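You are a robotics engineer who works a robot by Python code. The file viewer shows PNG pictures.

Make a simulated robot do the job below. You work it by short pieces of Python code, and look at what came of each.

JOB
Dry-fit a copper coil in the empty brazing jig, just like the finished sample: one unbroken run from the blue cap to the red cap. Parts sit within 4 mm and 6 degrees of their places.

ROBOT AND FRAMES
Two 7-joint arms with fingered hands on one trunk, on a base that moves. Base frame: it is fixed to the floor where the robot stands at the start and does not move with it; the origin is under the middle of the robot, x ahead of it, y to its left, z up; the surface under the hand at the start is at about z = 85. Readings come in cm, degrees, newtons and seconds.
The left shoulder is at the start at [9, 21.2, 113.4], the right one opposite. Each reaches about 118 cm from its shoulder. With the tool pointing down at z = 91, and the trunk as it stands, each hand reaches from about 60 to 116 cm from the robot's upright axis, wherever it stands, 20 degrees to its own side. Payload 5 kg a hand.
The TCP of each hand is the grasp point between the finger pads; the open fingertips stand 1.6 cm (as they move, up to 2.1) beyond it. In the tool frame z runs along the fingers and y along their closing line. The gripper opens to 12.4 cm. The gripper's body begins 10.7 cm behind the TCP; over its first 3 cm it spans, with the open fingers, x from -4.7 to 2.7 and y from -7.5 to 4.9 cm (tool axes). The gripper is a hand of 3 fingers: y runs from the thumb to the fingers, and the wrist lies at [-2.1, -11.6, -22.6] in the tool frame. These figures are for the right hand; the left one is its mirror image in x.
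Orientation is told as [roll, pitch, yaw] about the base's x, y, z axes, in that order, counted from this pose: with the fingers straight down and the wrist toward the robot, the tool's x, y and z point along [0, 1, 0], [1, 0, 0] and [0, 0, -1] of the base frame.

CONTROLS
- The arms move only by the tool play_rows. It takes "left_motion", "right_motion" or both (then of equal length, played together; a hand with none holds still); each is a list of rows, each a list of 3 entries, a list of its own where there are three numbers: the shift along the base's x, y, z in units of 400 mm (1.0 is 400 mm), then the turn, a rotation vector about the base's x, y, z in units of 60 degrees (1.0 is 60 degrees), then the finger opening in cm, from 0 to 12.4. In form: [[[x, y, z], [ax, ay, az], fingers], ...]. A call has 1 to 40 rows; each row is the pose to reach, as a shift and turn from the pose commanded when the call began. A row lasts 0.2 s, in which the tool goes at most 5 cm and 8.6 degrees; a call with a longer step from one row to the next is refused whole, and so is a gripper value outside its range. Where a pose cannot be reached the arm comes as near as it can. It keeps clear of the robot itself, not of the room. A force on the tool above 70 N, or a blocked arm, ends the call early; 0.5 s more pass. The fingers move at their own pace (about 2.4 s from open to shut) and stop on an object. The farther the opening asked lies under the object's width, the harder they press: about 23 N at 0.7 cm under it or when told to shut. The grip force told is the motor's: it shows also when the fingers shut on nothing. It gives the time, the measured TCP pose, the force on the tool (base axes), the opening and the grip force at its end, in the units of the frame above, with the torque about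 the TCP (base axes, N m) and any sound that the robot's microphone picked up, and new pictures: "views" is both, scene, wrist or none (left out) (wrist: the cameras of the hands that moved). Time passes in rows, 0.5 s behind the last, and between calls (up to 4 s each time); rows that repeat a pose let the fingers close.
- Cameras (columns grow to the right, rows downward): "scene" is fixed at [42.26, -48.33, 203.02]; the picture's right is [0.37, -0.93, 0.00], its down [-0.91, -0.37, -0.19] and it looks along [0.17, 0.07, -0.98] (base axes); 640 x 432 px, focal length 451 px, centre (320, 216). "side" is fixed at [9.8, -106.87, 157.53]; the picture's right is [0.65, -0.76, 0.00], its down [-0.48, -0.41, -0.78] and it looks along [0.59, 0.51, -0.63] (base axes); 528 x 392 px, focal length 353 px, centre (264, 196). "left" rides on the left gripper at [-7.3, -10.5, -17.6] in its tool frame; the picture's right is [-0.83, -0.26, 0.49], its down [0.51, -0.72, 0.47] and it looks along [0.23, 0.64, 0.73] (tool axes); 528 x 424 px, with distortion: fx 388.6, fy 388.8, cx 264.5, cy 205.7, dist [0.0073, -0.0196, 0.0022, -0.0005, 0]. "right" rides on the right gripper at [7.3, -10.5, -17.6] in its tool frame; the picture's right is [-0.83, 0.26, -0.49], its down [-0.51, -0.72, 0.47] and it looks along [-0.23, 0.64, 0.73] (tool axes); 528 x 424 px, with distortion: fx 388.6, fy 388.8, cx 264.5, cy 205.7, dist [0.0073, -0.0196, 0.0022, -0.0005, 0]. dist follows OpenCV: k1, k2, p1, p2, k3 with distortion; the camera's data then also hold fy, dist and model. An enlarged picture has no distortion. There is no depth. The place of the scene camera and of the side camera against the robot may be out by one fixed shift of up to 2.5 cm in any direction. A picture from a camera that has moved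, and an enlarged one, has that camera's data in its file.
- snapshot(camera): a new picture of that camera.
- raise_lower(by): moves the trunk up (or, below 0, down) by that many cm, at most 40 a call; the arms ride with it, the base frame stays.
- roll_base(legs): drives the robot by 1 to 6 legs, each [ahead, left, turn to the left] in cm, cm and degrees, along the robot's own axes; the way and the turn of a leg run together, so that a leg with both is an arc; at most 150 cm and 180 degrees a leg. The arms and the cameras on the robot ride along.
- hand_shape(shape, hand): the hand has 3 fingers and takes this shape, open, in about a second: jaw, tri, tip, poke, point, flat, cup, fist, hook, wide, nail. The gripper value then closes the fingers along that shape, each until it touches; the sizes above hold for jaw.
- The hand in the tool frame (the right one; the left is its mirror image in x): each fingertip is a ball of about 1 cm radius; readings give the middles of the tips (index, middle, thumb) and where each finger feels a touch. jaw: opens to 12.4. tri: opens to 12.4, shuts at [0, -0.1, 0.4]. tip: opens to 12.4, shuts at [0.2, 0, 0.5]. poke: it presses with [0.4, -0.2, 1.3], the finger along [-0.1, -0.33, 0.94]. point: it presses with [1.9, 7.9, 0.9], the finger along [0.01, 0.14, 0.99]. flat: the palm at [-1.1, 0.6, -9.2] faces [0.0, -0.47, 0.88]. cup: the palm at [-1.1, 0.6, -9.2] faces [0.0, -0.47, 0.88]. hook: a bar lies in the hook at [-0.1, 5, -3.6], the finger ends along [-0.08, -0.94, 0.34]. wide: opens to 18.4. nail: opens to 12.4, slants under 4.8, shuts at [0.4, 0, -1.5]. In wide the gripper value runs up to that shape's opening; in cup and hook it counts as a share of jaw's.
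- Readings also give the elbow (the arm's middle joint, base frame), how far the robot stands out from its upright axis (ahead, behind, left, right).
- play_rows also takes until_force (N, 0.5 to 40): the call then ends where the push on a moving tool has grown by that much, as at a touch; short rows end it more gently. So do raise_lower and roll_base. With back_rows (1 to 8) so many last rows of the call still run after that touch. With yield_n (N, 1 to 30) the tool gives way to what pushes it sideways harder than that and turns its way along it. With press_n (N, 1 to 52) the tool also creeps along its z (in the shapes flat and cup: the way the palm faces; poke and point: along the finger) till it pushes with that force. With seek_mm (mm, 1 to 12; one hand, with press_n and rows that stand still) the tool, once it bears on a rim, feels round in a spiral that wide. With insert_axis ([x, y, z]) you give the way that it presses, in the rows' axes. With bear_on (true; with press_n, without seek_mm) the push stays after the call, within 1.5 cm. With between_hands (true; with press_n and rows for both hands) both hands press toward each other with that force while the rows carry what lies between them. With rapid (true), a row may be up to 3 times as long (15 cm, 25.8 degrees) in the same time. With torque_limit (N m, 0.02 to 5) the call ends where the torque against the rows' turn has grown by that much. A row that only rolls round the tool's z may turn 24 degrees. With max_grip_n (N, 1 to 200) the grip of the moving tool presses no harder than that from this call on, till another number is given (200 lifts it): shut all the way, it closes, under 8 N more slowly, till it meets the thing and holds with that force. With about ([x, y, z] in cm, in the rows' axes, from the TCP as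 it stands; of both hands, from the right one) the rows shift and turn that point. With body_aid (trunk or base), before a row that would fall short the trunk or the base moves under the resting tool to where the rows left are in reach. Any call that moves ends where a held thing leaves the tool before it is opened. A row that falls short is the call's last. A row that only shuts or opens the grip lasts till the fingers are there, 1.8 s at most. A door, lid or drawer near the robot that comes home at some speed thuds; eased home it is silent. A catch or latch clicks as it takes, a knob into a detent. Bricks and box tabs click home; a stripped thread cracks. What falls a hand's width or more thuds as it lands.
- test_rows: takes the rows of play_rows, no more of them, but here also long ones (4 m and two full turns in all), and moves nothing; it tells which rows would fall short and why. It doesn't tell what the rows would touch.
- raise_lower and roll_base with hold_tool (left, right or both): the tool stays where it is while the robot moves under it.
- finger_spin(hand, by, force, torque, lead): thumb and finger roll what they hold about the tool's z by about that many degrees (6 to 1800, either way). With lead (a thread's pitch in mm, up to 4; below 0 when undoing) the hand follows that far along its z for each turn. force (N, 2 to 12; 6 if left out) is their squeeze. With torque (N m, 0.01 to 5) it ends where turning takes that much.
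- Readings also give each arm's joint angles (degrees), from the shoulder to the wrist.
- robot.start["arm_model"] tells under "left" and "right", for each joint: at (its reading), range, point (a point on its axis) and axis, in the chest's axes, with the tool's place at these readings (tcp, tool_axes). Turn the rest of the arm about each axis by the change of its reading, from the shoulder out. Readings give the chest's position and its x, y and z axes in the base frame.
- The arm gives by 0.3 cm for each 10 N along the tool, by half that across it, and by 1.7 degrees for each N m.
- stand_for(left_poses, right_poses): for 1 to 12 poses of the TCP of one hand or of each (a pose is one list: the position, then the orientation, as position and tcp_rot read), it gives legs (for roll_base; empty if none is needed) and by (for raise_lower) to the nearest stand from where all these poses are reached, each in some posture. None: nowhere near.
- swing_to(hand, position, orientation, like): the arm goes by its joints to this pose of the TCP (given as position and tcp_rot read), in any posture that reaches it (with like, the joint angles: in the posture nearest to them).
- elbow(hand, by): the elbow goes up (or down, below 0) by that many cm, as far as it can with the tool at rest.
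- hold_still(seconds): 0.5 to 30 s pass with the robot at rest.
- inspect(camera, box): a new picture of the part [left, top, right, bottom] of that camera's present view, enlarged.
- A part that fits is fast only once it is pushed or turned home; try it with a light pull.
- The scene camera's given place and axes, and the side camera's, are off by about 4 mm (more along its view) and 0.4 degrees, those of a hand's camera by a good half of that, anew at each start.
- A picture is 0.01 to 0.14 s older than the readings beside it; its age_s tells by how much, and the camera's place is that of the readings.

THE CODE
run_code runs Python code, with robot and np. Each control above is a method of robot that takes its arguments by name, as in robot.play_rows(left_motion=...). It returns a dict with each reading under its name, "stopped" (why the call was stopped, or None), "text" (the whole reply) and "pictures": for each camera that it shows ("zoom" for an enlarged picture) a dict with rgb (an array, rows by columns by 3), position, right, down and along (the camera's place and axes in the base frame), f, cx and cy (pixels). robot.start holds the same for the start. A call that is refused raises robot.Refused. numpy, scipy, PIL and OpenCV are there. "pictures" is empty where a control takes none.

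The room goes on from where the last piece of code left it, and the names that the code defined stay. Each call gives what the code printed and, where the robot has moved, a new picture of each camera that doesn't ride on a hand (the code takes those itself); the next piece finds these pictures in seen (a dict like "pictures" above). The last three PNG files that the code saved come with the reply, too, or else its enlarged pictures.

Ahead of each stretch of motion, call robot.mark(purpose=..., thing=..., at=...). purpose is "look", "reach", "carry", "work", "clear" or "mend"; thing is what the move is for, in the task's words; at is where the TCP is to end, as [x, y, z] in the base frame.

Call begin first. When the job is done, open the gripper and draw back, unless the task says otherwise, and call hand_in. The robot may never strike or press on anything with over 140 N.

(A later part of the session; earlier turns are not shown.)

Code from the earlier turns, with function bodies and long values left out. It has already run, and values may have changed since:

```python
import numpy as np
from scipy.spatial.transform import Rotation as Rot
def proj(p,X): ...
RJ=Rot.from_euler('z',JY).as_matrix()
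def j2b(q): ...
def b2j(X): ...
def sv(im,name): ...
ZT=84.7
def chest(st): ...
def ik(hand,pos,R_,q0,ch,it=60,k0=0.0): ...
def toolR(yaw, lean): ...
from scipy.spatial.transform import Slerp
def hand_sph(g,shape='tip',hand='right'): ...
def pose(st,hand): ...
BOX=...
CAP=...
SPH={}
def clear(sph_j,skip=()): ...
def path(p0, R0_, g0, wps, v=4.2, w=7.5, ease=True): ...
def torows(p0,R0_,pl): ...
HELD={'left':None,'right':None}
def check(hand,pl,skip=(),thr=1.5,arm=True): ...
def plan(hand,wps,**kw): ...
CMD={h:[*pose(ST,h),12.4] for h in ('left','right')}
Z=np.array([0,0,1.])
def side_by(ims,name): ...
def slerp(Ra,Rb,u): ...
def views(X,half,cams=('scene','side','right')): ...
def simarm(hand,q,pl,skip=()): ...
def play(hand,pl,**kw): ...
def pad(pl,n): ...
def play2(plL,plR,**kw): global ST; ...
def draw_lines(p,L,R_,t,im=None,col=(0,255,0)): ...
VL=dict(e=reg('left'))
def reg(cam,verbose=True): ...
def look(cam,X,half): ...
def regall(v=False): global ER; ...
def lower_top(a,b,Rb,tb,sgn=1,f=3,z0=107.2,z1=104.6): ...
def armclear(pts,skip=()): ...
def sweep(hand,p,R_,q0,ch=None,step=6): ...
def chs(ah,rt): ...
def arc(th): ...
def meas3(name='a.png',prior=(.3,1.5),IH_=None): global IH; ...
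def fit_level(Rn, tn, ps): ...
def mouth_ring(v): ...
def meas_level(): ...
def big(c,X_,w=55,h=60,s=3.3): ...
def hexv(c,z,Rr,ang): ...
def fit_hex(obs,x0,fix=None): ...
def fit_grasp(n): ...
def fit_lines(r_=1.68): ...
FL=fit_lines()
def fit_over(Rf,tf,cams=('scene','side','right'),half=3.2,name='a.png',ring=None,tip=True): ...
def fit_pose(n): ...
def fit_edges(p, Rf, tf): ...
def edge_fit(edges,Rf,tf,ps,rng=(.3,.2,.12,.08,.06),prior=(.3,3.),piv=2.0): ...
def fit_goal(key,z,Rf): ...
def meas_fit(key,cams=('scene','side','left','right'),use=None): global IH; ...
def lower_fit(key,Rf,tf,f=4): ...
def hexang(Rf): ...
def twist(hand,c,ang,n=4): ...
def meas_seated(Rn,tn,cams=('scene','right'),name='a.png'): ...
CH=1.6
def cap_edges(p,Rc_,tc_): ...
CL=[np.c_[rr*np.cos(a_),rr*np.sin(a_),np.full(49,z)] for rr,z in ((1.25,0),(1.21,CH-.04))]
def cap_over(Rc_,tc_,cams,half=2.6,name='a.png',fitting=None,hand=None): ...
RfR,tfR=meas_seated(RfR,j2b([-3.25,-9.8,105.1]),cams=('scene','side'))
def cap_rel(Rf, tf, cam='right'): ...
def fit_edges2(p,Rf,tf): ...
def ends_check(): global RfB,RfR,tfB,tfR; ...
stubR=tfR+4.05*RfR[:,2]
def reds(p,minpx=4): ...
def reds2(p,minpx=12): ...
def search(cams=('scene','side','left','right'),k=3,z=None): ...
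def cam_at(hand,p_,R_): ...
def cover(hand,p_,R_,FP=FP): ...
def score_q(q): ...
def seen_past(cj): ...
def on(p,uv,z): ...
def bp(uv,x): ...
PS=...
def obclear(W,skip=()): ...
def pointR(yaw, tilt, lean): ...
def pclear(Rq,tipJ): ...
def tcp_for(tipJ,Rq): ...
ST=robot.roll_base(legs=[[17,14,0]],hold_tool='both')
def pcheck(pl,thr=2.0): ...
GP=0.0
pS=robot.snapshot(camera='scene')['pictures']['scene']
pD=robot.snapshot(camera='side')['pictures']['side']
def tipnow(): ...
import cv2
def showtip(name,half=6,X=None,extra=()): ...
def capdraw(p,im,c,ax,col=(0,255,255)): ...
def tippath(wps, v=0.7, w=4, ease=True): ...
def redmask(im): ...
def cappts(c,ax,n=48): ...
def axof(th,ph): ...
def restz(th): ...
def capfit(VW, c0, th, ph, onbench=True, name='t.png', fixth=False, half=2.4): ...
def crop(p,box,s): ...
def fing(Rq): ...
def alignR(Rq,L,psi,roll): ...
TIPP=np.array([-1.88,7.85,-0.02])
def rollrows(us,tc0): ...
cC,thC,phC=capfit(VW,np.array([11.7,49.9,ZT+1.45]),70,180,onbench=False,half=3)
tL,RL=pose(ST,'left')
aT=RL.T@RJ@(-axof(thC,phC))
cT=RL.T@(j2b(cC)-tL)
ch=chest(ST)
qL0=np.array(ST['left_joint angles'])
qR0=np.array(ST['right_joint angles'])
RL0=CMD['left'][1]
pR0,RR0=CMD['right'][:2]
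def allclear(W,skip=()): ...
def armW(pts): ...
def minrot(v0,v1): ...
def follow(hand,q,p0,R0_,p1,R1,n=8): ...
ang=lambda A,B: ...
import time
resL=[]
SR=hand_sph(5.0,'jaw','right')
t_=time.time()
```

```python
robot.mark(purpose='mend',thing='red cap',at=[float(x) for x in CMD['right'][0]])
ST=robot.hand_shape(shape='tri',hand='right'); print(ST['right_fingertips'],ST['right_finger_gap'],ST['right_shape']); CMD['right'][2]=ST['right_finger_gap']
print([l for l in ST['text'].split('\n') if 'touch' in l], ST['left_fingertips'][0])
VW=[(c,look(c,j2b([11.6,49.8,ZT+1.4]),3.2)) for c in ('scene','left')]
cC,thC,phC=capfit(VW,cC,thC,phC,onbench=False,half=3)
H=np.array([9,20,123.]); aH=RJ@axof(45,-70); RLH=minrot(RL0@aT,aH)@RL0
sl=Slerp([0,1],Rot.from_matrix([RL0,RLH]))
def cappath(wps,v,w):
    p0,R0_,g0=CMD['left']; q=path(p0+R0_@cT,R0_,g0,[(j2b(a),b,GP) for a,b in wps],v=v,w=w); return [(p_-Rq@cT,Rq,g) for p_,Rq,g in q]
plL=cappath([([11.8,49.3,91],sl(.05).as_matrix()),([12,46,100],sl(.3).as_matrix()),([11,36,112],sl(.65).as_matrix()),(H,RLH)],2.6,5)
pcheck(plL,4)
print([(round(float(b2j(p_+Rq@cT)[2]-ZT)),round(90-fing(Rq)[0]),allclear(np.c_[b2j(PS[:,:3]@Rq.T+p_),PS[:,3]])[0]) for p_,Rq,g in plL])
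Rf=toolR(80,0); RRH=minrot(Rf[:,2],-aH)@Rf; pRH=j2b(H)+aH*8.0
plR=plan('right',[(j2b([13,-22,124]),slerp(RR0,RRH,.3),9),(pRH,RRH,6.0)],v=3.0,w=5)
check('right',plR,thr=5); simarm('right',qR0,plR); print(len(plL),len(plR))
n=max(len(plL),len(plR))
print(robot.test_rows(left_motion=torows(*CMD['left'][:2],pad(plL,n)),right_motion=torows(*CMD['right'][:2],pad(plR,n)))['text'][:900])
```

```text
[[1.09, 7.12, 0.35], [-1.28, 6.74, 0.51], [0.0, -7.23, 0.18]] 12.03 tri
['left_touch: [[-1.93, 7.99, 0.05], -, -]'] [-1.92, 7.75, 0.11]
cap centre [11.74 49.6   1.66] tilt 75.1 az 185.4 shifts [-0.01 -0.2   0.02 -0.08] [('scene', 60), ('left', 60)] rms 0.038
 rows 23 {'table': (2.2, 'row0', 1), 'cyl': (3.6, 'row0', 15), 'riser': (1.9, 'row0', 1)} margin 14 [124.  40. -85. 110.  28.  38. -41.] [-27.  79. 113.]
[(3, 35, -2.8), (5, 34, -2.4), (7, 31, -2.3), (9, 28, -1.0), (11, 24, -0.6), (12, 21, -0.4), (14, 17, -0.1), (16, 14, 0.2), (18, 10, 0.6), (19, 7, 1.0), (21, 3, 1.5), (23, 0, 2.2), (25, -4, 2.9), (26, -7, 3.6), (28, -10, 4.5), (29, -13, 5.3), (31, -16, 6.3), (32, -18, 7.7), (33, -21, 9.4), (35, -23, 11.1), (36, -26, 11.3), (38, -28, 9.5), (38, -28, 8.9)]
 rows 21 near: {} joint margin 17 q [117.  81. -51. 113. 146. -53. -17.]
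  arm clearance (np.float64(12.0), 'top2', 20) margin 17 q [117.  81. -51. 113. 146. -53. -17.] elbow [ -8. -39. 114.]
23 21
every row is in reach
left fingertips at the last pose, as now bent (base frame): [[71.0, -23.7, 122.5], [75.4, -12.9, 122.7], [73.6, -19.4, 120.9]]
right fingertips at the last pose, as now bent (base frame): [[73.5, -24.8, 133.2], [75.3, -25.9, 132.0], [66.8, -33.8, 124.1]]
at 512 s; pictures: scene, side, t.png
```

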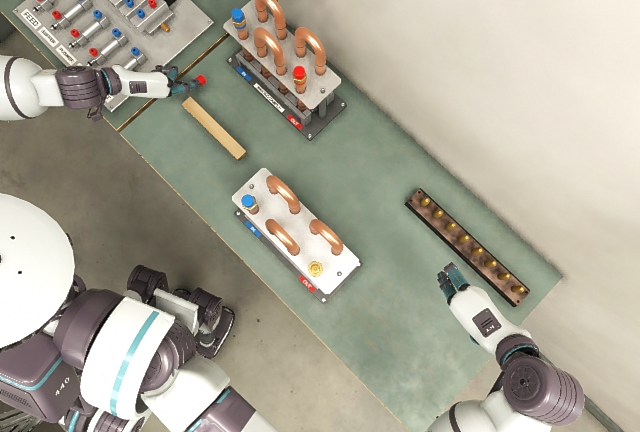

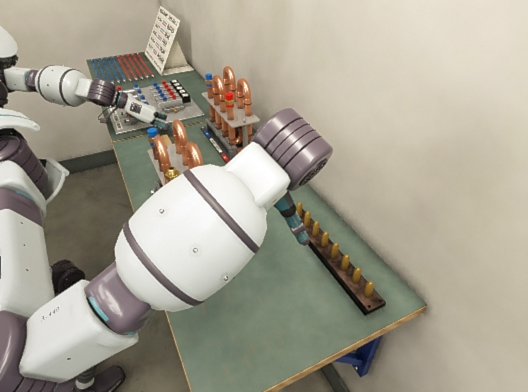

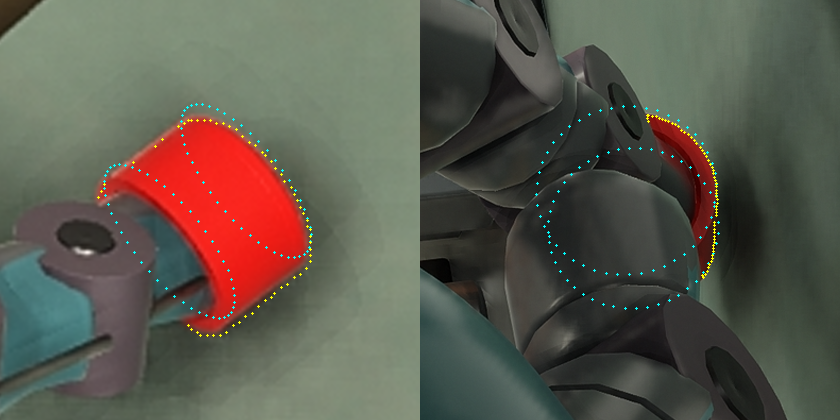

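```python
print([allclear(np.c_[b2j(PS[:,:3]@Rq.T+p_),PS[:,3]])[1] for p_,Rq,g in plL[:10]], BOX['valvekit'])
assert min(allclear(np.c_[b2j(PS[:,:3]@Rq.T+p_),PS[:,3]],skip=('valvekit',))[0] for p_,Rq,g in plL)>1.0
robot.mark(purpose='mend',thing='red cap',at=[float(x) for x in plL[-1][0]])
r=play2(plL,plR)
print(ST['left_fingertips'],ST['right_fingertips'],ST['right_finger_gap'])
VW=[(c,look(c,j2b(H),4)) for c in ('scene','side','left','right')]
side_by([p['rgb'] for c,p in VW[:2] if p is not None],'u.png'); side_by([p['rgb'] for c,p in VW[2:] if p is not None],'v.png')
```

```text
['valvekit', 'valvekit', 'valvekit', 'valvekit', 'valvekit', 'valvekit', 'valvekit', 'valvekit', 'valvekit', 'valvekit'] ((-14, 56, 85), (32, 108, 95))
 t=517.7 posJ=[ 13.17  26.81 124.58] F=[ 1.55 -0.32 -0.6 ] T=[ 0.02  0.01 -0.01] gap=0.01 grip=0.0 q=[124, 40, -86, 110, 29, 38, -42] elbow=[-27.  80. 114.] back=29.0
   ['left_touch: [[-1.87, 7.87, -0.04], -, -]']
   errJ [-0.08  0.04 -0.09]
 t=517.7 posJ=[ 10.82  14.7  128.62] F=[ 0.13 -0.05 -0.6 ] T=[0.   0.   0.01] gap=6.04 grip=0.1 q=[128, 82, -63, 113, 149, -52, -19] elbow=[ -9. -40. 115.] back=29.0
   ['left_touch: [[-1.87, 7.87, -0.04], -, -]']
   errJ [-0.12  0.02 -0.04]
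[[-1.9, 7.87, -0.06], [1.45, -0.88, -6.96], [-2.31, 3.67, -3.23]] [[1.22, 3.88, 0.52], [-1.35, 3.93, 0.47], [0.04, -4.18, 0.46]] 6.04
at 518 s; pictures: scene, side, u.png, v.png
```

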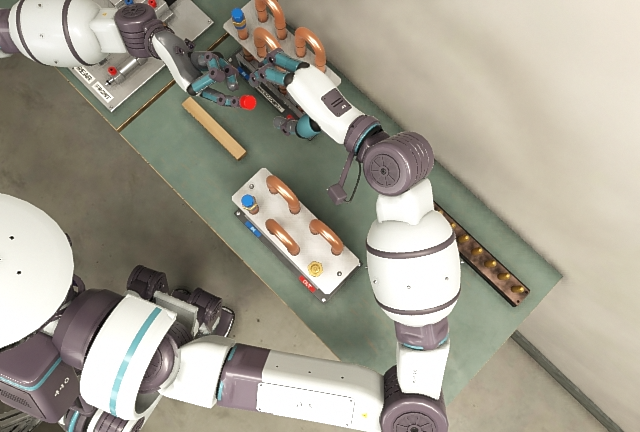

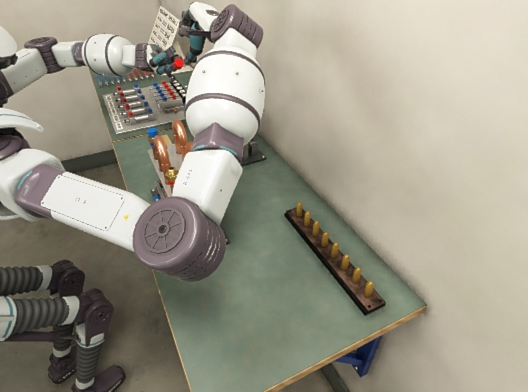

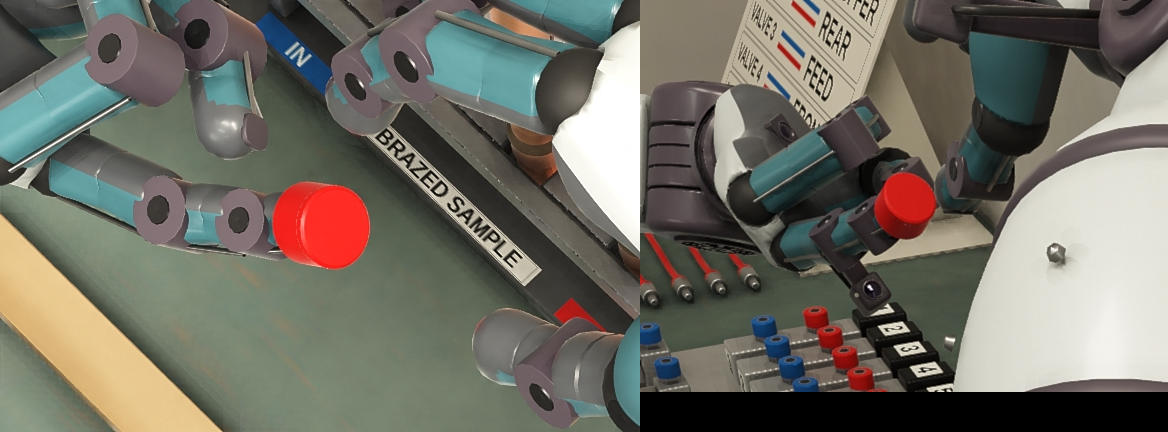

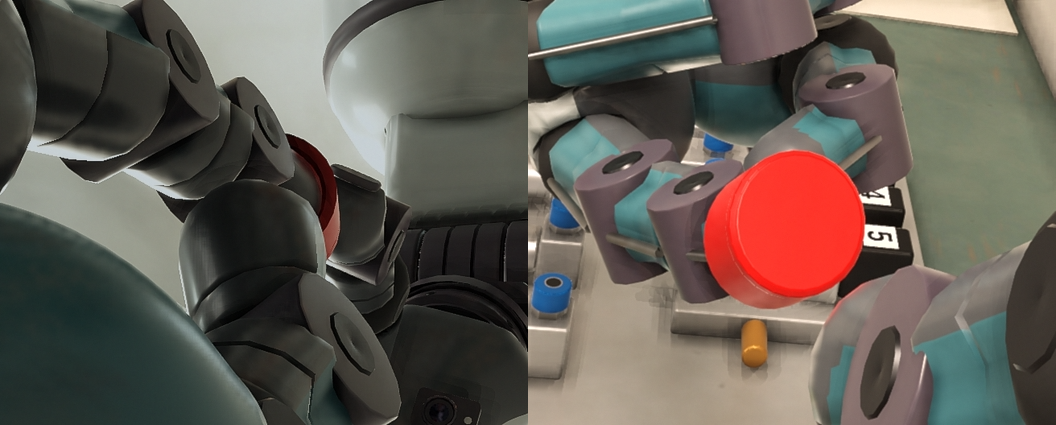

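```python
tL,RL=pose(ST,'left'); a0=RL@aT; c0=tL+RL@cT
Rc=minrot(Z,a0); tc=c0-.8*a0
regall(True)
ps=[p for c,p in views(c0,2.6,('scene','side','right'))]
Rc,tc=edge_fit(cap_edges,Rc,tc,ps,rng=(.45,.3,.2,.12,.08,.06),prior=(.5,12.),piv=.8)
cap_over(Rc,tc,('scene','side','right'),2.4,'t.png')
tR,RR=pose(ST,'right'); print('cap centre in right tool',RR.T@(tc+.8*Rc[:,2]-tR),'axis',RR.T@Rc[:,2],'J',b2j(tc+.8*Rc[:,2]),Rc[:,2]@RJ)
print('cap in left tool',RL.T@(tc+.8*Rc[:,2]-tL),RL.T@Rc[:,2])
```

```text
edge fit pts [56, 56, 56] med 0.017 shift [-0.01 -0.14 -0.2 ] rot [ 4.71 -1.01 -2.56]
cap centre in right tool [-0.17 -0.26  8.11] axis [ 0.02 -0.09 -1.  ] J [  8.93  19.9  122.68] [ 0.2  -0.73  0.65]
cap in left tool [-1.75  8.12  0.52] [0.29 0.37 0.88]
at 518 s; pictures: t.png
```

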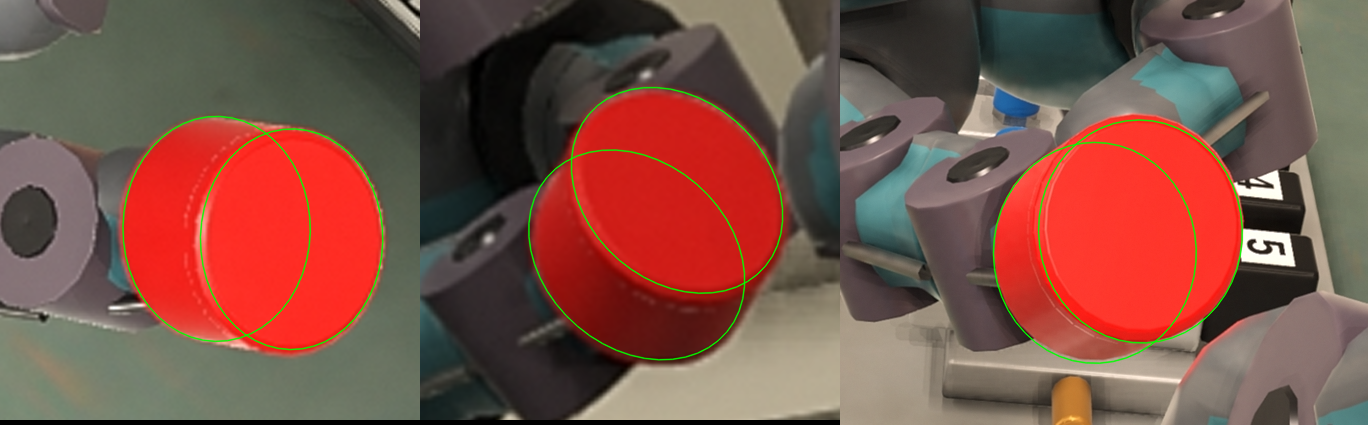

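```python
cc=tc+.8*Rc[:,2]; ax=Rc[:,2]
Rg=minrot(RR[:,2],-ax)@RR; eR=tR-CMD['right'][0]
pg=cc-Rg@np.array([-.05,.05,.5])-eR
pl=plan('right',[(pg+ax*3.2,Rg,4.2),(pg,Rg,3.5)],v=1.3,w=3)
SL=np.c_[PS[:,:3]@RL.T+tL,PS[:,3]]
for p_,Rq,g in pl[-1:]:
    s_=hand_sph(g,'jaw','right'); W=s_[:,:3]@Rq.T+p_; D=np.linalg.norm(W[:,None]-SL[None,:,:3],axis=2)-s_[:,3][:,None]-SL[None,:,3]; print('min gap to the left hand, per left sphere',D.min(0).round(1))
robot.mark(purpose='reach',thing='red cap',at=[float(x) for x in pg])
r=play('right',pl,until_force=3)
print(ST['right_fingertips'],ST['left_fingertips'][0])
VL['e']=reg('left',False); ER=reg('right',True)
ps=[p for c,p in views(cc,2.6,('scene','side','right'))]
Rc2,tc2=edge_fit(cap_edges,Rc,tc,ps,rng=(.2,.12,.08,.06),prior=(.2,4.),piv=.8)
cap_over(Rc2,tc2,('scene','side','right'),3.6,'t.png',hand='right')
tR,RR=pose(ST,'right'); print('cap centre in right tool',RR.T@(tc2+.8*Rc2[:,2]-tR),'axis',RR.T@Rc2[:,2])
```

```text
min gap to the left hand, per left sphere [ 0.8  1.1  2.4  3.2  5.8  7.9  7.8  5.5  2.9  5.6  8.1  3.3  2.8  3.9  6.1  7.8 10.2 13.4  9.4  9.5 12.6 12.7 14.3 16.  21.1 23.6 22.1]
 t=521.3 posJ=[  9.17  19.57 122.91] F=[0.54 0.01 0.2 ] T=[0.   0.   0.01] gap=3.51 grip=0.1 q=[120, 84, -64, 122, 150, -36, -25] elbow=[-10. -41. 114.] back=29.0
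   ['left_touch: [[-1.76, 7.9, 0.03], -, -]']
   errJ [ 0.09  0.08 -0.12] rot [-0.09 -0.02 -0.14]
[[1.34, 2.79, 0.52], [-1.23, 2.72, 0.53], [0.03, -2.73, 0.26]] [-1.79, 7.72, 0.06]
  edge fit pts [56, 31, 56] med 0.009 shift [0.06 0.01 0.21] rot [-1.4   2.44 -1.25]
cap centre in right tool [0.18 0.17 0.29] axis [-0.01  0.02 -1.  ]
at 521 s; pictures: scene, side, t.png
```

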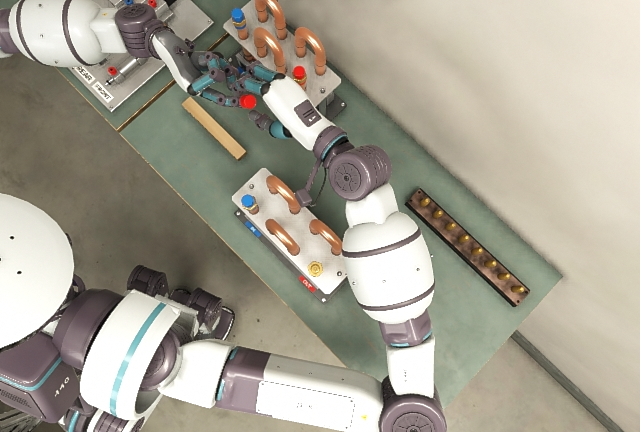

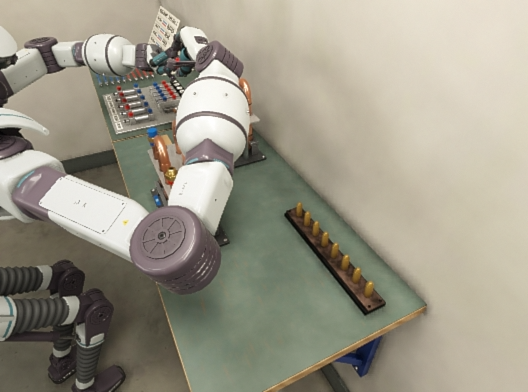

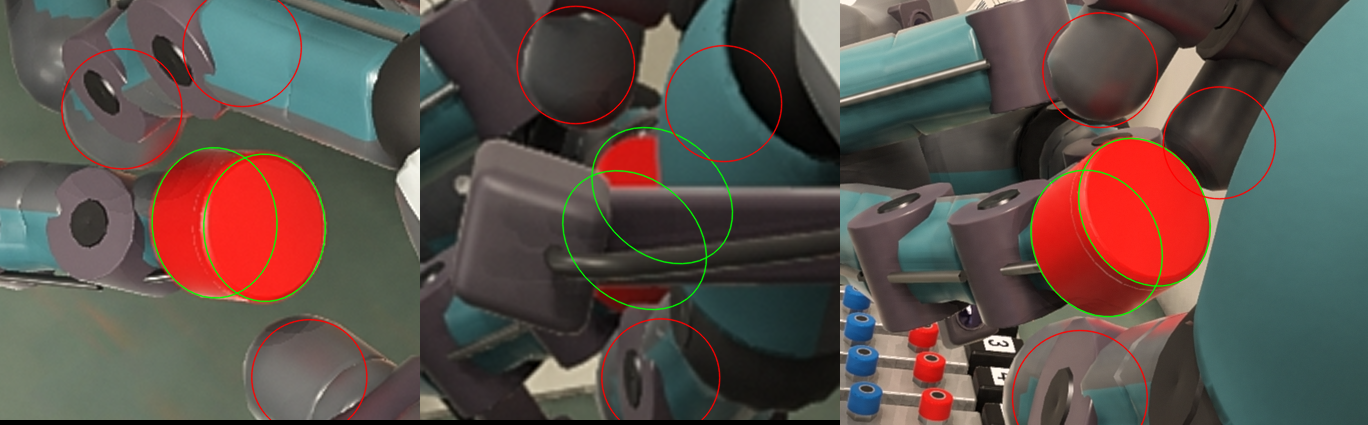

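```python
p0,R0_,_=CMD['right']; p1=p0+R0_@np.array([.1,0,-.18])
pl=[(p1,R0_,3.0),(p1,R0_,1.5)]+[(p1,R0_,1.5)]*5
robot.mark(purpose='reach',thing='red cap',at=[float(x) for x in p1])
r=play('right',pl,max_grip_n=3.5)
print(ST['right_fingertips'],ST['left_fingertips'][0], ST['left_ft_force'])
ER=reg('right',False)
ps=[p for c,p in views(cc,2.6,('scene','right'))]
Rc3,tc3=edge_fit(cap_edges,Rc2,tc2,ps,rng=(.3,.2,.12,.08,.06),prior=(.3,6.),piv=.8)
cap_over(Rc3,tc3,('scene','side','right'),3.6,'t.png',hand='right')
tR,RR=pose(ST,'right'); print('cap centre in right tool',RR.T@(tc3+.8*Rc3[:,2]-tR),'axis',RR.T@Rc3[:,2])
```

```text
t=523.9 posJ=[  9.22  19.44 123.11] F=[ 0.04 -0.09 -0.8 ] T=[ 0.   -0.03  0.  ] gap=2.12 grip=3.5 q=[121, 84, -64, 122, 150, -36, -24] elbow=[-10. -40. 114.] back=29.0
   ['left_touch: [[-2.07, 7.65, 0.27], -, -]', 'right_touch: [[0.66, 1.26, 0.34], [-0.66, 1.22, 0.16], [-0.02, -0.95, 0.21]]']
   errJ [ 0.2   0.08 -0.07] rot [-0.   -0.06 -0.24]
[[1.2, 1.94, 0.56], [-1.22, 1.89, 0.53], [0.05, -1.91, 0.28]] [-1.8, 7.62, 0.11] [0.1, 0.5, 0.3]
  edge fit pts [49, 45] med 0.014 shift [ 0.03  0.11 -0.08] rot [-5.68  1.92 -0.98]
cap centre in right tool [0.12 0.14 0.66] axis [ 0.    0.11 -0.99]
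at 524 s; pictures: scene, side, t.png
```

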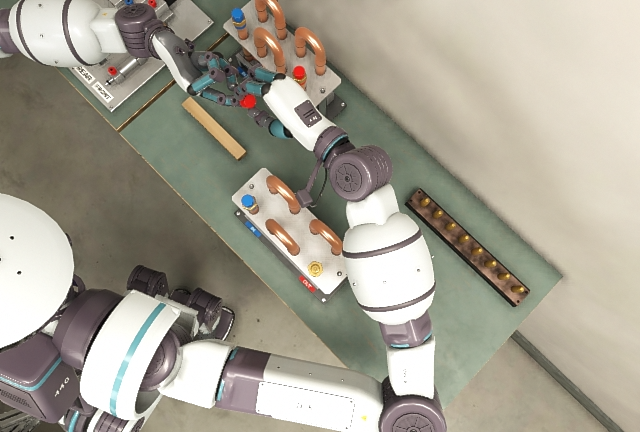

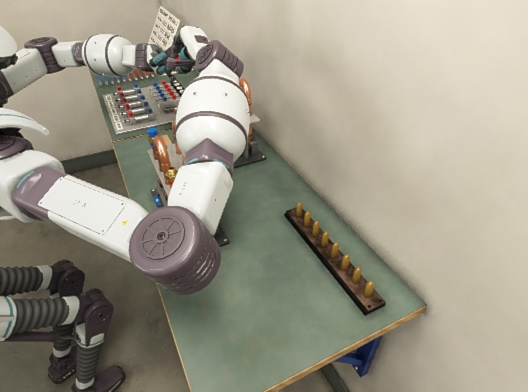

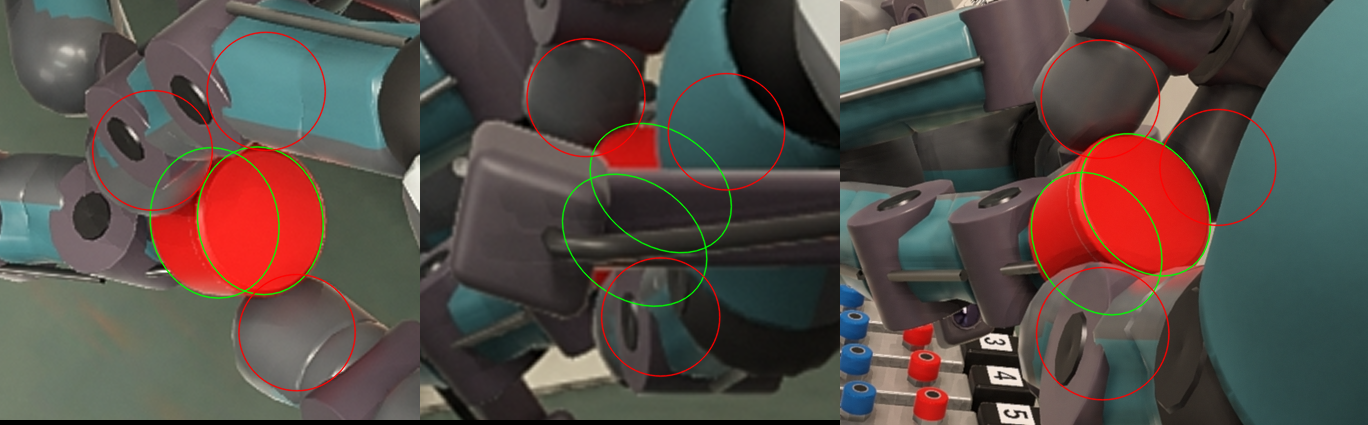

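```python
p0,R0_,_=CMD['left']; ax=Rc3[:,2]
pl=[(p0-ax*s,R0_,GP) for s in (.1,.25,.45,.7,1.0,1.4,1.8,2.1)]
robot.mark(purpose='clear',thing='red cap',at=[float(x) for x in pl[-1][0]])
r=play('left',pl,until_force=5)
print(ST['right_fingertips'],ST['left_fingertips'][0], ST['right_ft_force'],ST['right_finger_gap'],ST['right_grip_force'])
ps=[p for c,p in views(cc,2.6,('scene','right'))]
Rc4,tc4=edge_fit(cap_edges,Rc3,tc3,ps,rng=(.3,.2,.12,.08,.06),prior=(.3,6.),piv=.8)
cap_over(Rc4,tc4,('scene','left','right'),3.6,'t.png',hand='right')
tR,RR=pose(ST,'right'); print('cap centre in right tool',RR.T@(tc4+.8*Rc4[:,2]-tR),'axis',RR.T@Rc4[:,2])
```

```text
t=526.0 posJ=[ 12.62  28.17 123.21] F=[-1.13  0.61  0.4 ] T=[-0.02  0.01  0.02] gap=0.01 grip=0.0 q=[124, 41, -87, 110, 29, 40, -43] elbow=[-28.  80. 113.] back=29.0
   ['right_touch: [[0.62, 1.3, 0.3], [-0.72, 1.12, 0.2], [-0.02, -1.07, 0.19]]']
   errJ [-0.16  0.03  0.05] rot [ 0.13 -0.17  0.11]
[[1.24, 1.9, 0.36], [-1.31, 1.94, 0.35], [0.18, -1.96, 0.26]] [-1.92, 7.73, -0.04] [0.9, 0.0, -0.3] 2.04 2.4
  edge fit pts [48, 43] med 0.013 shift [-0.02  0.01 -0.03] rot [2.22 0.79 0.69]
cap centre in right tool [0.14 0.13 0.68] axis [-0.02  0.08 -1.  ]
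at 526 s; pictures: scene, side, t.png
```

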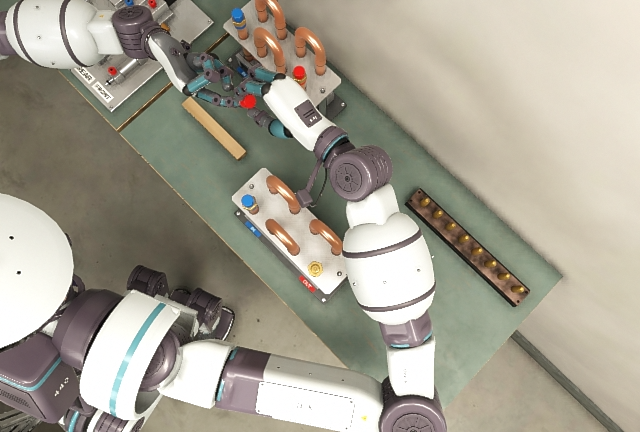

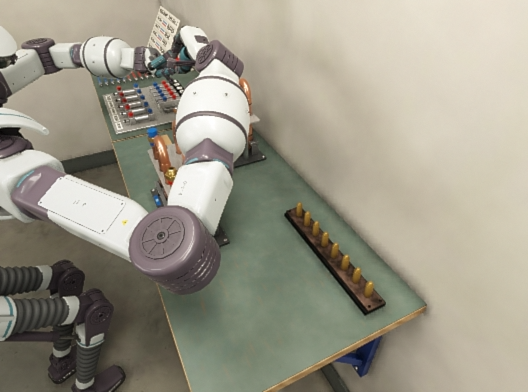

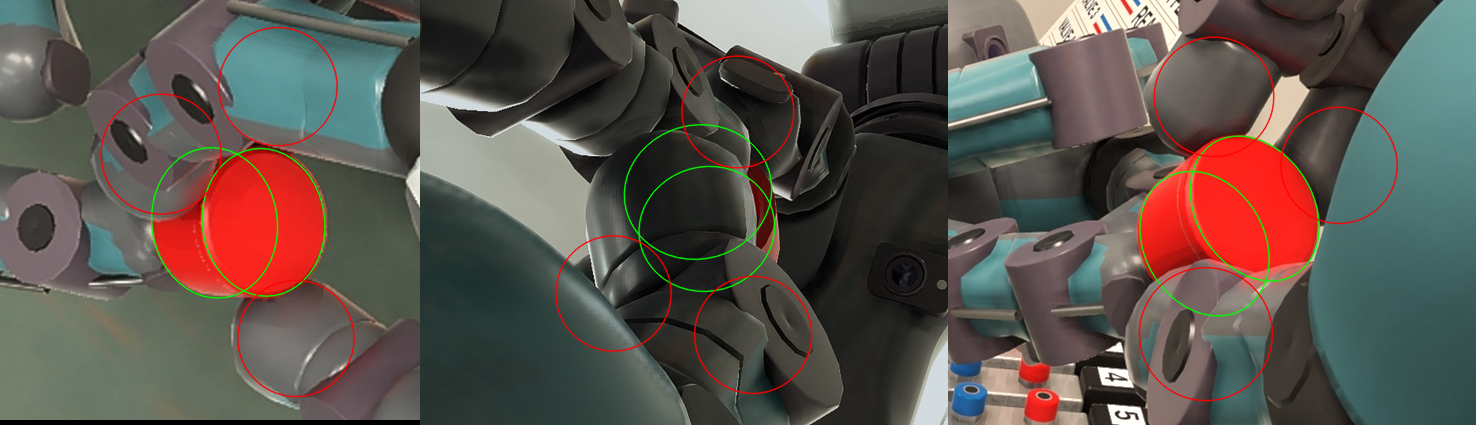

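```python
cR=RR.T@(tc4+.8*Rc4[:,2]-tR); aR=RR.T@Rc4[:,2]
print(cR,aR,'stub',b2j(stubR),RfR[:,2]@RJ)
Rf0=toolR(80,0); Rpl=minrot(Rf0@aR,Z)@Rf0
def tcpR(cen,Rq): return cen-Rq@cR
hov=stubR+Z*(.8+.9)
p0,R0_,g0=CMD['right']; GR=1.5
wps=[(p0+ax*2.0+RJ@[0,-2,0],slerp(R0_,Rpl,.08),GR),(j2b([1,-4,119.5]),slerp(R0_,Rpl,.8),GR),(tcpR(hov+Z*3,Rpl),Rpl,GR),(tcpR(hov,Rpl),Rpl,GR)]
plR=plan('right',wps,v=2.6,w=4.5)
HELD['right']=np.array([[*cR,1.45]])
check('right',plR[2:],thr=3); simarm('right',ST['right_joint angles'],plR)
check('right',[(tcpR(stubR+Z*(-1.33+.8),Rpl),Rpl,GR)],thr=3,arm=False)
# left retreat: camera left looking at the red fitting beside its own fingers
pLc=robot.snapshot(camera='left')['pictures']['left']; pl0,Rl0,_=CMD['left']
camT=Rl0.T@(np.array(pLc['position'])-pl0); ray=Rl0.T@(np.array(pLc['along'])+np.array(pLc['right'])*(415-264.5)/388.6+np.array(pLc['down'])*(215-205.7)/388.8); ray/=np.linalg.norm(ray)
print('cam now',b2j(pLc['position']))
for cam in ([-8,52,122],[-6,50,126],[-12,48,124],[-10,55,126]):
  for roll in (-30,0,30):
    d=stubR-j2b(cam); d/=np.linalg.norm(d); Rq=Rot.from_rotvec(d*np.radians(roll)).as_matrix()@minrot(Rl0@ray,d)@Rl0; p_=j2b(cam)-Rq@camT
    q,mg,pts=follow('left',np.array(ST['left_joint angles']),pl0,Rl0,p_,Rq)
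    print(cam,roll,'rot %.0f'%ang(Rq,Rl0),'tip',b2j(p_+Rq@TIPP).round(),allclear(np.c_[b2j(PS[:,:3]@Rq.T+p_),PS[:,3]]),allclear(armW(pts)),'mg %.0f'%mg,np.round(q))
```

```text
[0.14 0.13 0.68] [-0.02  0.08 -1.  ] stub [ -3.27  -9.73 109.13] [0.   0.03 1.  ]
 rows 15 near: {'fitR': (0.1, 'row14', 'held'), 'top2': (2.5, 'row14', 'hand16'), 'T-3.3_3': (2.6, 'row14', 'held'), 'top3': (3.0, 'row14', 'hand0')} joint margin 12 q [125. 116. -60. 132. 135. -78. -35.]
  arm clearance (np.float64(8.2), 'top2', 0) margin 12 q [124. 116. -59. 132. 135. -78. -35.] elbow [-36. -48. 115.]
 rows 1 near: {'T-3.3_3': (0.4, 'row0', 'held'), 'fitR': (-2.1, 'row0', 'held'), 'top2': (2.0, 'row0', 'hand17'), 'top3': (2.5, 'row0', 'hand0')} joint margin 99 q [120.  84. -64. 122. 150. -36. -25.]
cam now [ 11.28  44.71 109.14]
[-8, 52, 122] -30 rot 44 tip [-12.  27. 125.] (22.6, 'fitB', 0) (28.4, 'valvekit', 4) mg 14 [ 156.   55. -102.  122.   13.   51.   20.]
[-8, 52, 122] 0 rot 33 tip [-15.  27. 121.] (22.0, 'fitB', 0) (27.7, 'valvekit', 4) mg 16 [152.  60. -97. 128.   5.  51.  -2.]
[-8, 52, 122] 30 rot 44 tip [-16.  28. 116.] (21.0, 'fitB', 0) (25.6, 'valvekit', 5) mg 10 [146.  65. -93. 134.  -5.  51. -27.]
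[-6, 50, 126] -30 rot 47 tip [-11.  25. 128.] (22.6, 'fitB', 0) (31.8, 'valvekit', 4) mg 10 [ 160.   49. -103.  118.   12.   52.   24.]
[-6, 50, 126] 0 rot 37 tip [-14.  25. 124.] (21.7, 'fitB', 0) (30.7, 'valvekit', 4) mg 14 [156.  54. -97. 124.   4.  53.   2.]
[-6, 50, 126] 30 rot 47 tip [-15.  27. 119.] (20.4, 'fitB', 0) (28.4, 'valvekit', 4) mg 14 [151.  59. -92. 130.  -6.  53. -22.]
[-12, 48, 124] -30 rot 45 tip [-14.  22. 126.] (21.6, 'fitB', 0) (31.7, 'valvekit', 4) mg 7 [ 163.   54. -104.  128.   15.   41.   23.]
[-12, 48, 124] 0 rot 34 tip [-18.  23. 122.] (21.0, 'fitB', 0) (31.1, 'valvekit', 5) mg 10 [160.  58. -99. 134.   5.  41.   3.]
[-12, 48, 124] 30 rot 45 tip [-19.  24. 117.] (19.9, 'fitB', 0) (29.2, 'valvekit', 5) mg 4 [155.  63. -95. 140.  -6.  41. -19.]
[-10, 55, 126] -30 rot 46 tip [-13.  29. 128.] (26.8, 'fitB', 0) (31.6, 'valvekit', 4) mg 10 [ 160.   58. -102.  121.   10.   54.   28.]
[-10, 55, 126] 0 rot 35 tip [-17.  30. 124.] (26.2, 'fitB', 0) (31.0, 'valvekit', 4) mg 14 [156.  63. -95. 127.   3.  55.   5.]
[-10, 55, 126] 30 rot 46 tip [-18.  31. 119.] (25.2, 'fitB', 0) (29.4, 'valvekit', 5) mg 12 [150.  68. -91. 132.  -6.  56. -20.]
at 526 s; pictures: none, as the robot has not moved
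```

```python
cam=[2,55,127]; d=stubR-j2b(cam); d/=np.linalg.norm(d); RLp=minrot(Rl0@ray,d)@Rl0; pLp=j2b(cam)-RLp@camT
plL=plan('left',[(pl0+RJ@[-1,4.5,-1],slerp(Rl0,RLp,.1),GP),(pLp,RLp,GP)],v=2.0,w=3.5)
w=pcheck(plL,5); n=max(len(plL),len(plR)); dm=[]
for (pa,Ra,_),(pb,Rb,_) in zip(pad(plL,n),pad(plR,n)):
    s_=np.vstack([hand_sph(2.1,'jaw','right'),HELD['right']]); W=s_[:,:3]@Rb.T+pb; V=PS[:,:3]@Ra.T+pa
    dm.append(round(float((np.linalg.norm(W[:,None]-V[None],axis=2)-s_[:,3][:,None]-PS[None,:,3]).min()),1))
print(dm, b2j(pLp+RLp@TIPP))
tx=robot.test_rows(left_motion=torows(*CMD['left'][:2],pad(plL,n)),right_motion=torows(*CMD['right'][:2],pad(plR,n)))['text']; print(tx[:200])
assert 'every row is in reach' in tx and not w and all(b>=a-.05 for a,b in zip(dm[:5],dm[1:6]))
robot.mark(purpose='carry',thing='red cap',at=[float(x) for x in plR[-1][0]])
r=play2(plL,plR)
print(ST['right_fingertips'])
regall(True)
tR,RR=pose(ST,'right'); Rc5=minrot(Z,RR@aR); tc5=tR+RR@cR-.8*Rc5[:,2]
cap_over(Rc5,tc5,('scene','side','left','right'),3.6,'t.png',fitting=(RfR,tfR))
```

```text
rows 15 {} margin 25 [145.  51. -87. 110.  -1.  70.   3.] [-37.  83. 125.]
[1.5, 5.3, 8.8, 11.4, 13.7, 16.0, 18.6, 21.2, 23.9, 26.5, 28.7, 30.8, 32.8, 34.7, 36.0, 36.5, 36.5] [ -9.29  31.69 124.79]
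every row is in reach
left fingertips at the last pose, as now bent (base frame): [[58.7, -6.1, 124.8], [65.7, 0.4, 131.3], [62.7, -3.1, 126.0]]
right fingertips at the last pose, as now bent (base fr
 t=529.9 posJ=[ -3.04  34.01 129.38] F=[0.79 0.44 0.8 ] T=[-0.03 -0.01  0.01] gap=0.01 grip=0.1 q=[152, 50, -96, 110, 4, 70, -2] elbow=[-38.  82. 128.] back=29.0
   ['right_touch: [[0.59, 1.31, 0.35], [-0.82, 1.24, 0.2], [-0.07, -1.08, 0.18]]']
   errJ [ 0.06  0.02 -0.06]
 t=529.9 posJ=[ -2.89  -9.85 111.38] F=[-0.   -0.76 -0.1 ] T=[ 0.04 -0.05  0.01] gap=1.79 grip=3.3 q=[130, 115, -63, 132, 133, -80, -33] elbow=[-34. -48. 113.] back=29.0
   ['right_touch: [[0.59, 1.31, 0.35], [-0.82, 1.24, 0.2], [-0.07, -1.08, 0.18]]']
   errJ [ 0.28  0.09 -0.12]
[[1.18, 1.93, 0.5], [-1.26, 1.83, 0.54], [-0.01, -1.92, 0.28]]
Traceback (most recent call last):
  File "code104", line 3, in reg
    v=survey(cam); ns=list(v['obs'])
  File "code16", line 58, in survey
    uv,im=detect(zc,kind,Xc)
          ~~~~~~^^^^^^^^^^^^
  File "code17", line 7, in detect
    return _src_detect(p,kind,Xc)
  File "code16", line 23, in detect
    lb,k_=cc(m); best=None
          ~~^^^
TypeError: 'numpy.ndarray' object is not callable
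at 530 s; pictures: scene, side, 3550_zoom.png
```

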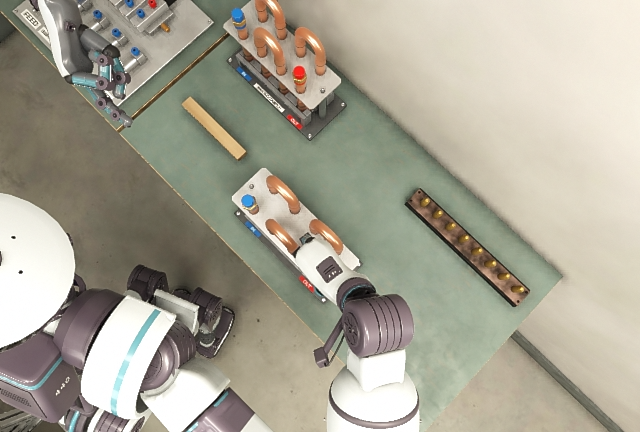

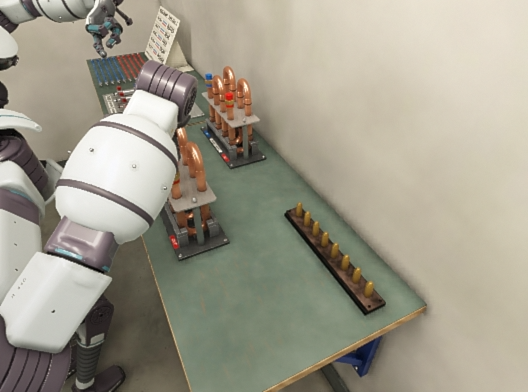

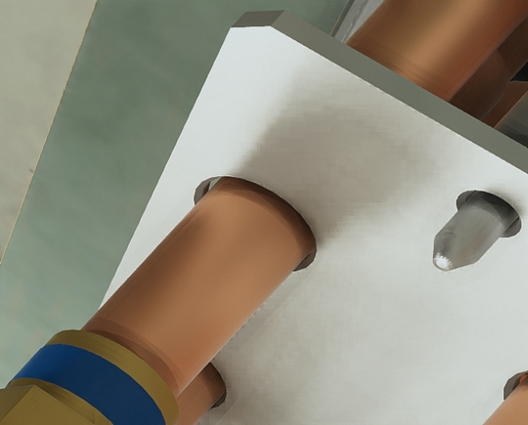

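```python
from scipy.ndimage import label as cc
regall(True)
tR,RR=pose(ST,'right'); Rc5=minrot(Z,RR@aR); tc5=tR+RR@cR-.8*Rc5[:,2]
print('cap rim by kinematics',b2j(tc5),'stub',b2j(stubR))
cap_over(Rc5,tc5,('left','right'),3.6,'t.png',fitting=(RfR,tfR))
VW=views(stubR+.4*Z,3.0,('left','right')); side_by([p['rgb'] for c,p in VW],'u.png')
```

```text
reg right {'jFI': 10.0, 'jIN': 0.6, 'jOUT': 0.4} e [ 0.04 -0.13  0.03] [-0.03 -0.01  0.08]
cap rim by kinematics [ -2.99  -9.65 109.91] stub [ -3.27  -9.73 109.13]
at 530 s; pictures: t.png, u.png
```

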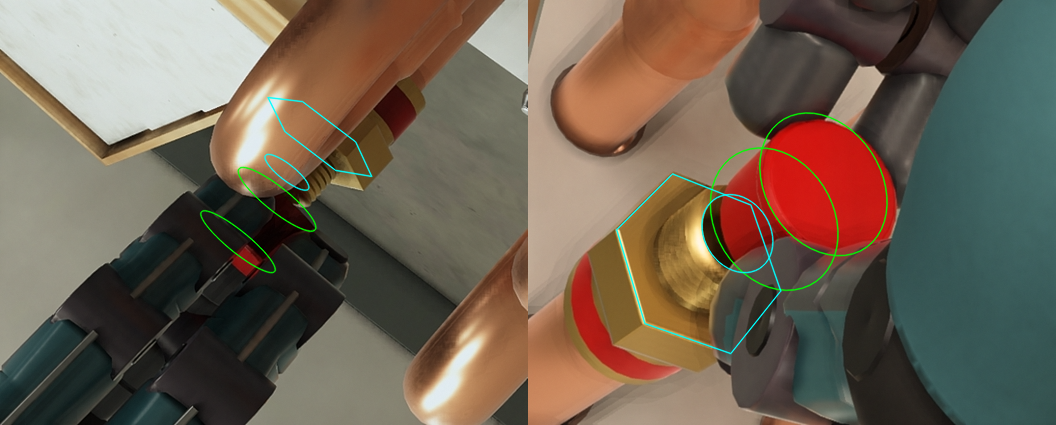

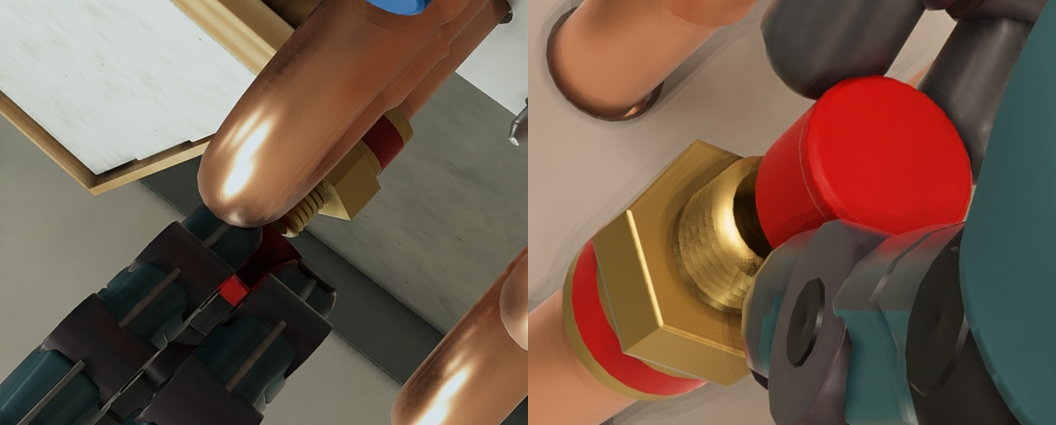

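```python
pr=look('right',stubR+.4*Z,3.0)
camp=np.array(pr['position']); Rer=Rot.from_rotvec(np.radians(ER[3:])).as_matrix()
tc6=camp+Rer@(tc5+ER[:3]-camp); print('cap with camera shift',b2j(tc6))
def vis_edges(edges,keepfn):
    def f(p,R_,t):
        V,T=edges(p,R_,t); k=keepfn(proj(p,V@R_.T+t)); return V[k],T[k]
    return f
Rc6,tc6=edge_fit(vis_edges(cap_edges,lambda uv:(uv[:,1]<215)),Rc5,tc6,[pr],rng=(.2,.12,.08,.05),prior=(.08,3.),piv=.8)
Rf6,tf6=edge_fit(vis_edges(fit_edges,lambda uv:(uv[:,0]<205)),RfR,tfR,[pr],rng=(.12,.08,.05),prior=(.05,1.),piv=2.7)
st6=tf6+4.05*Rf6[:,2]
print('cap rim',b2j(tc6),Rc6[:,2]@RJ,'stub',b2j(st6),Rf6[:,2]@RJ,'offset',(tc6-st6)@RJ)
im=pr['rgb'].copy(); draw_lines(pr,CL,Rc6,tc6,im,(0,255,0)); draw_lines(pr,FL,Rf6,tf6,im,(0,255,255))
# left view, upright, with the camera shifted so that the hex matches
pl_=look('left',stubR+.2*Z,2.0); g=(np.clip((pl_['rgb']/255.)**.6,0,1)*255).astype(np.uint8)
Rf7,tf7=edge_fit(vis_edges(fit_edges,lambda uv:(uv[:,0]+uv[:,1]*.75>440)),Rf6,tf6+RJ@[.35,0,0],[pl_],rng=(.4,.25,.12,.08),prior=(.5,.5),piv=2.7)
sh=tf7-tf6; im2=g.copy(); draw_lines(pl_,CL,Rc6,tc6+sh,im2,(0,255,0)); draw_lines(pl_,FL,Rf7,tf7,im2,(0,255,255))
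side_by([im,g,im2],'t.png'); print(len(FL),[np.round(np.linalg.norm(l[:,:2],axis=1).max(),2) for l in FL],[np.round(l[0,2],2) for l in FL])
```

```text
cap with camera shift [ -2.96  -9.77 109.93]
  edge fit pts [34] med 0.005 shift [0.16 0.03 0.  ] rot [-1.85 -3.18  0.02]
  edge fit pts [79] med 0.013 shift [-0.02  0.02  0.01] rot [ 0.56 -0.38  0.01]
cap rim [ -2.76  -9.77 109.94] [-0.06  0.03  1.  ] stub [ -3.3   -9.72 109.14] [-0.    0.02  1.  ] offset [ 0.55 -0.04  0.8 ]
  edge fit pts [35] med 0.025 shift [-0.11  0.43  0.5 ] rot [-3.01  6.26  0.4 ]
4 [np.float64(1.42), np.float64(1.68), np.float64(1.68), np.float64(0.7)] [np.float64(0.0), np.float64(1.48), np.float64(2.72), np.float64(4.05)]
at 530 s; pictures: t.png
```

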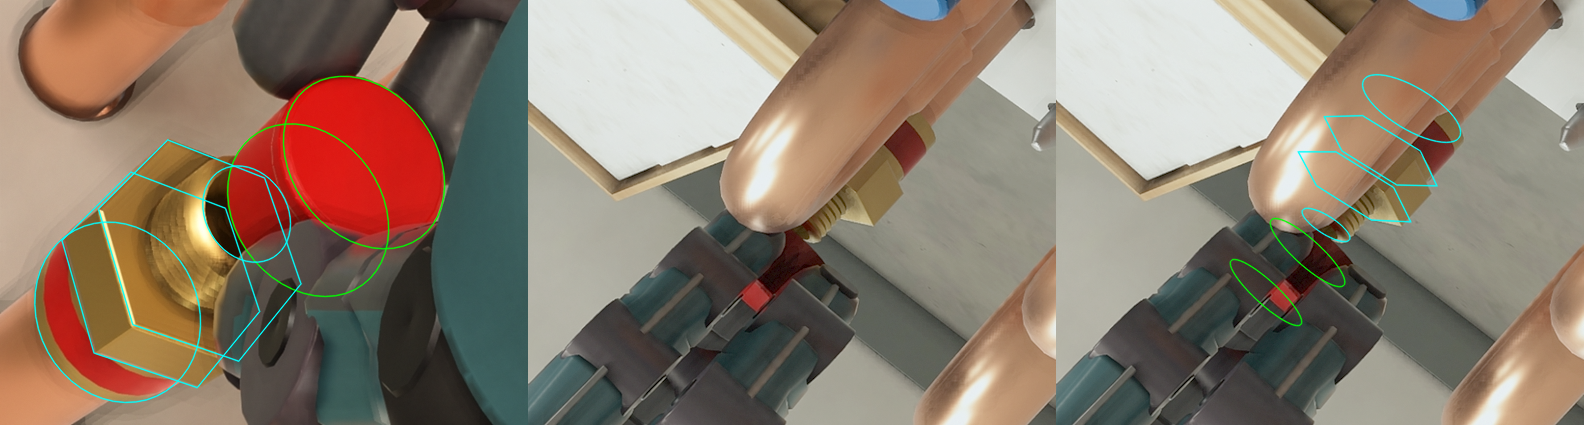

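```python
def upright(p,X,half=3.0,out=600,gam=.55):
    X=np.array(X); v=X-np.array(p['position']); v/=np.linalg.norm(v); e1=np.cross(v,Z); e1/=np.linalg.norm(e1); e2=np.cross(e1,v)
    s=np.linspace(-half,half,out); U,V=np.meshgrid(s,-s); W=X+U[...,None]*e1+V[...,None]*e2
    uv=proj(p,W.reshape(-1,3)).reshape(out,out,2).astype(np.float32); im=cv2.remap(p['rgb'],uv[...,0],uv[...,1],cv2.INTER_CUBIC)
    im=(np.clip((im/255.)**gam,0,1)*255).astype(np.uint8)
    for k in np.arange(-half,half+.01,.5):
        x=int((k+half)/(2*half)*(out-1)); cv2.line(im,(x,out-(14 if k%1==0 else 7)),(x,out),(255,255,0),1); cv2.line(im,(0,x),(14 if k%1==0 else 7,x),(255,255,0),1)
    print('picture right in J',(e1@RJ).round(2),'px/cm',out/2/half); return im
sv(upright(pl_,st6+RJ@[.4,0,-.2]),'t.png')
```

```text
picture right in J [-1.    0.08  0.  ] px/cm 100.0
at 530 s; pictures: t.png
```

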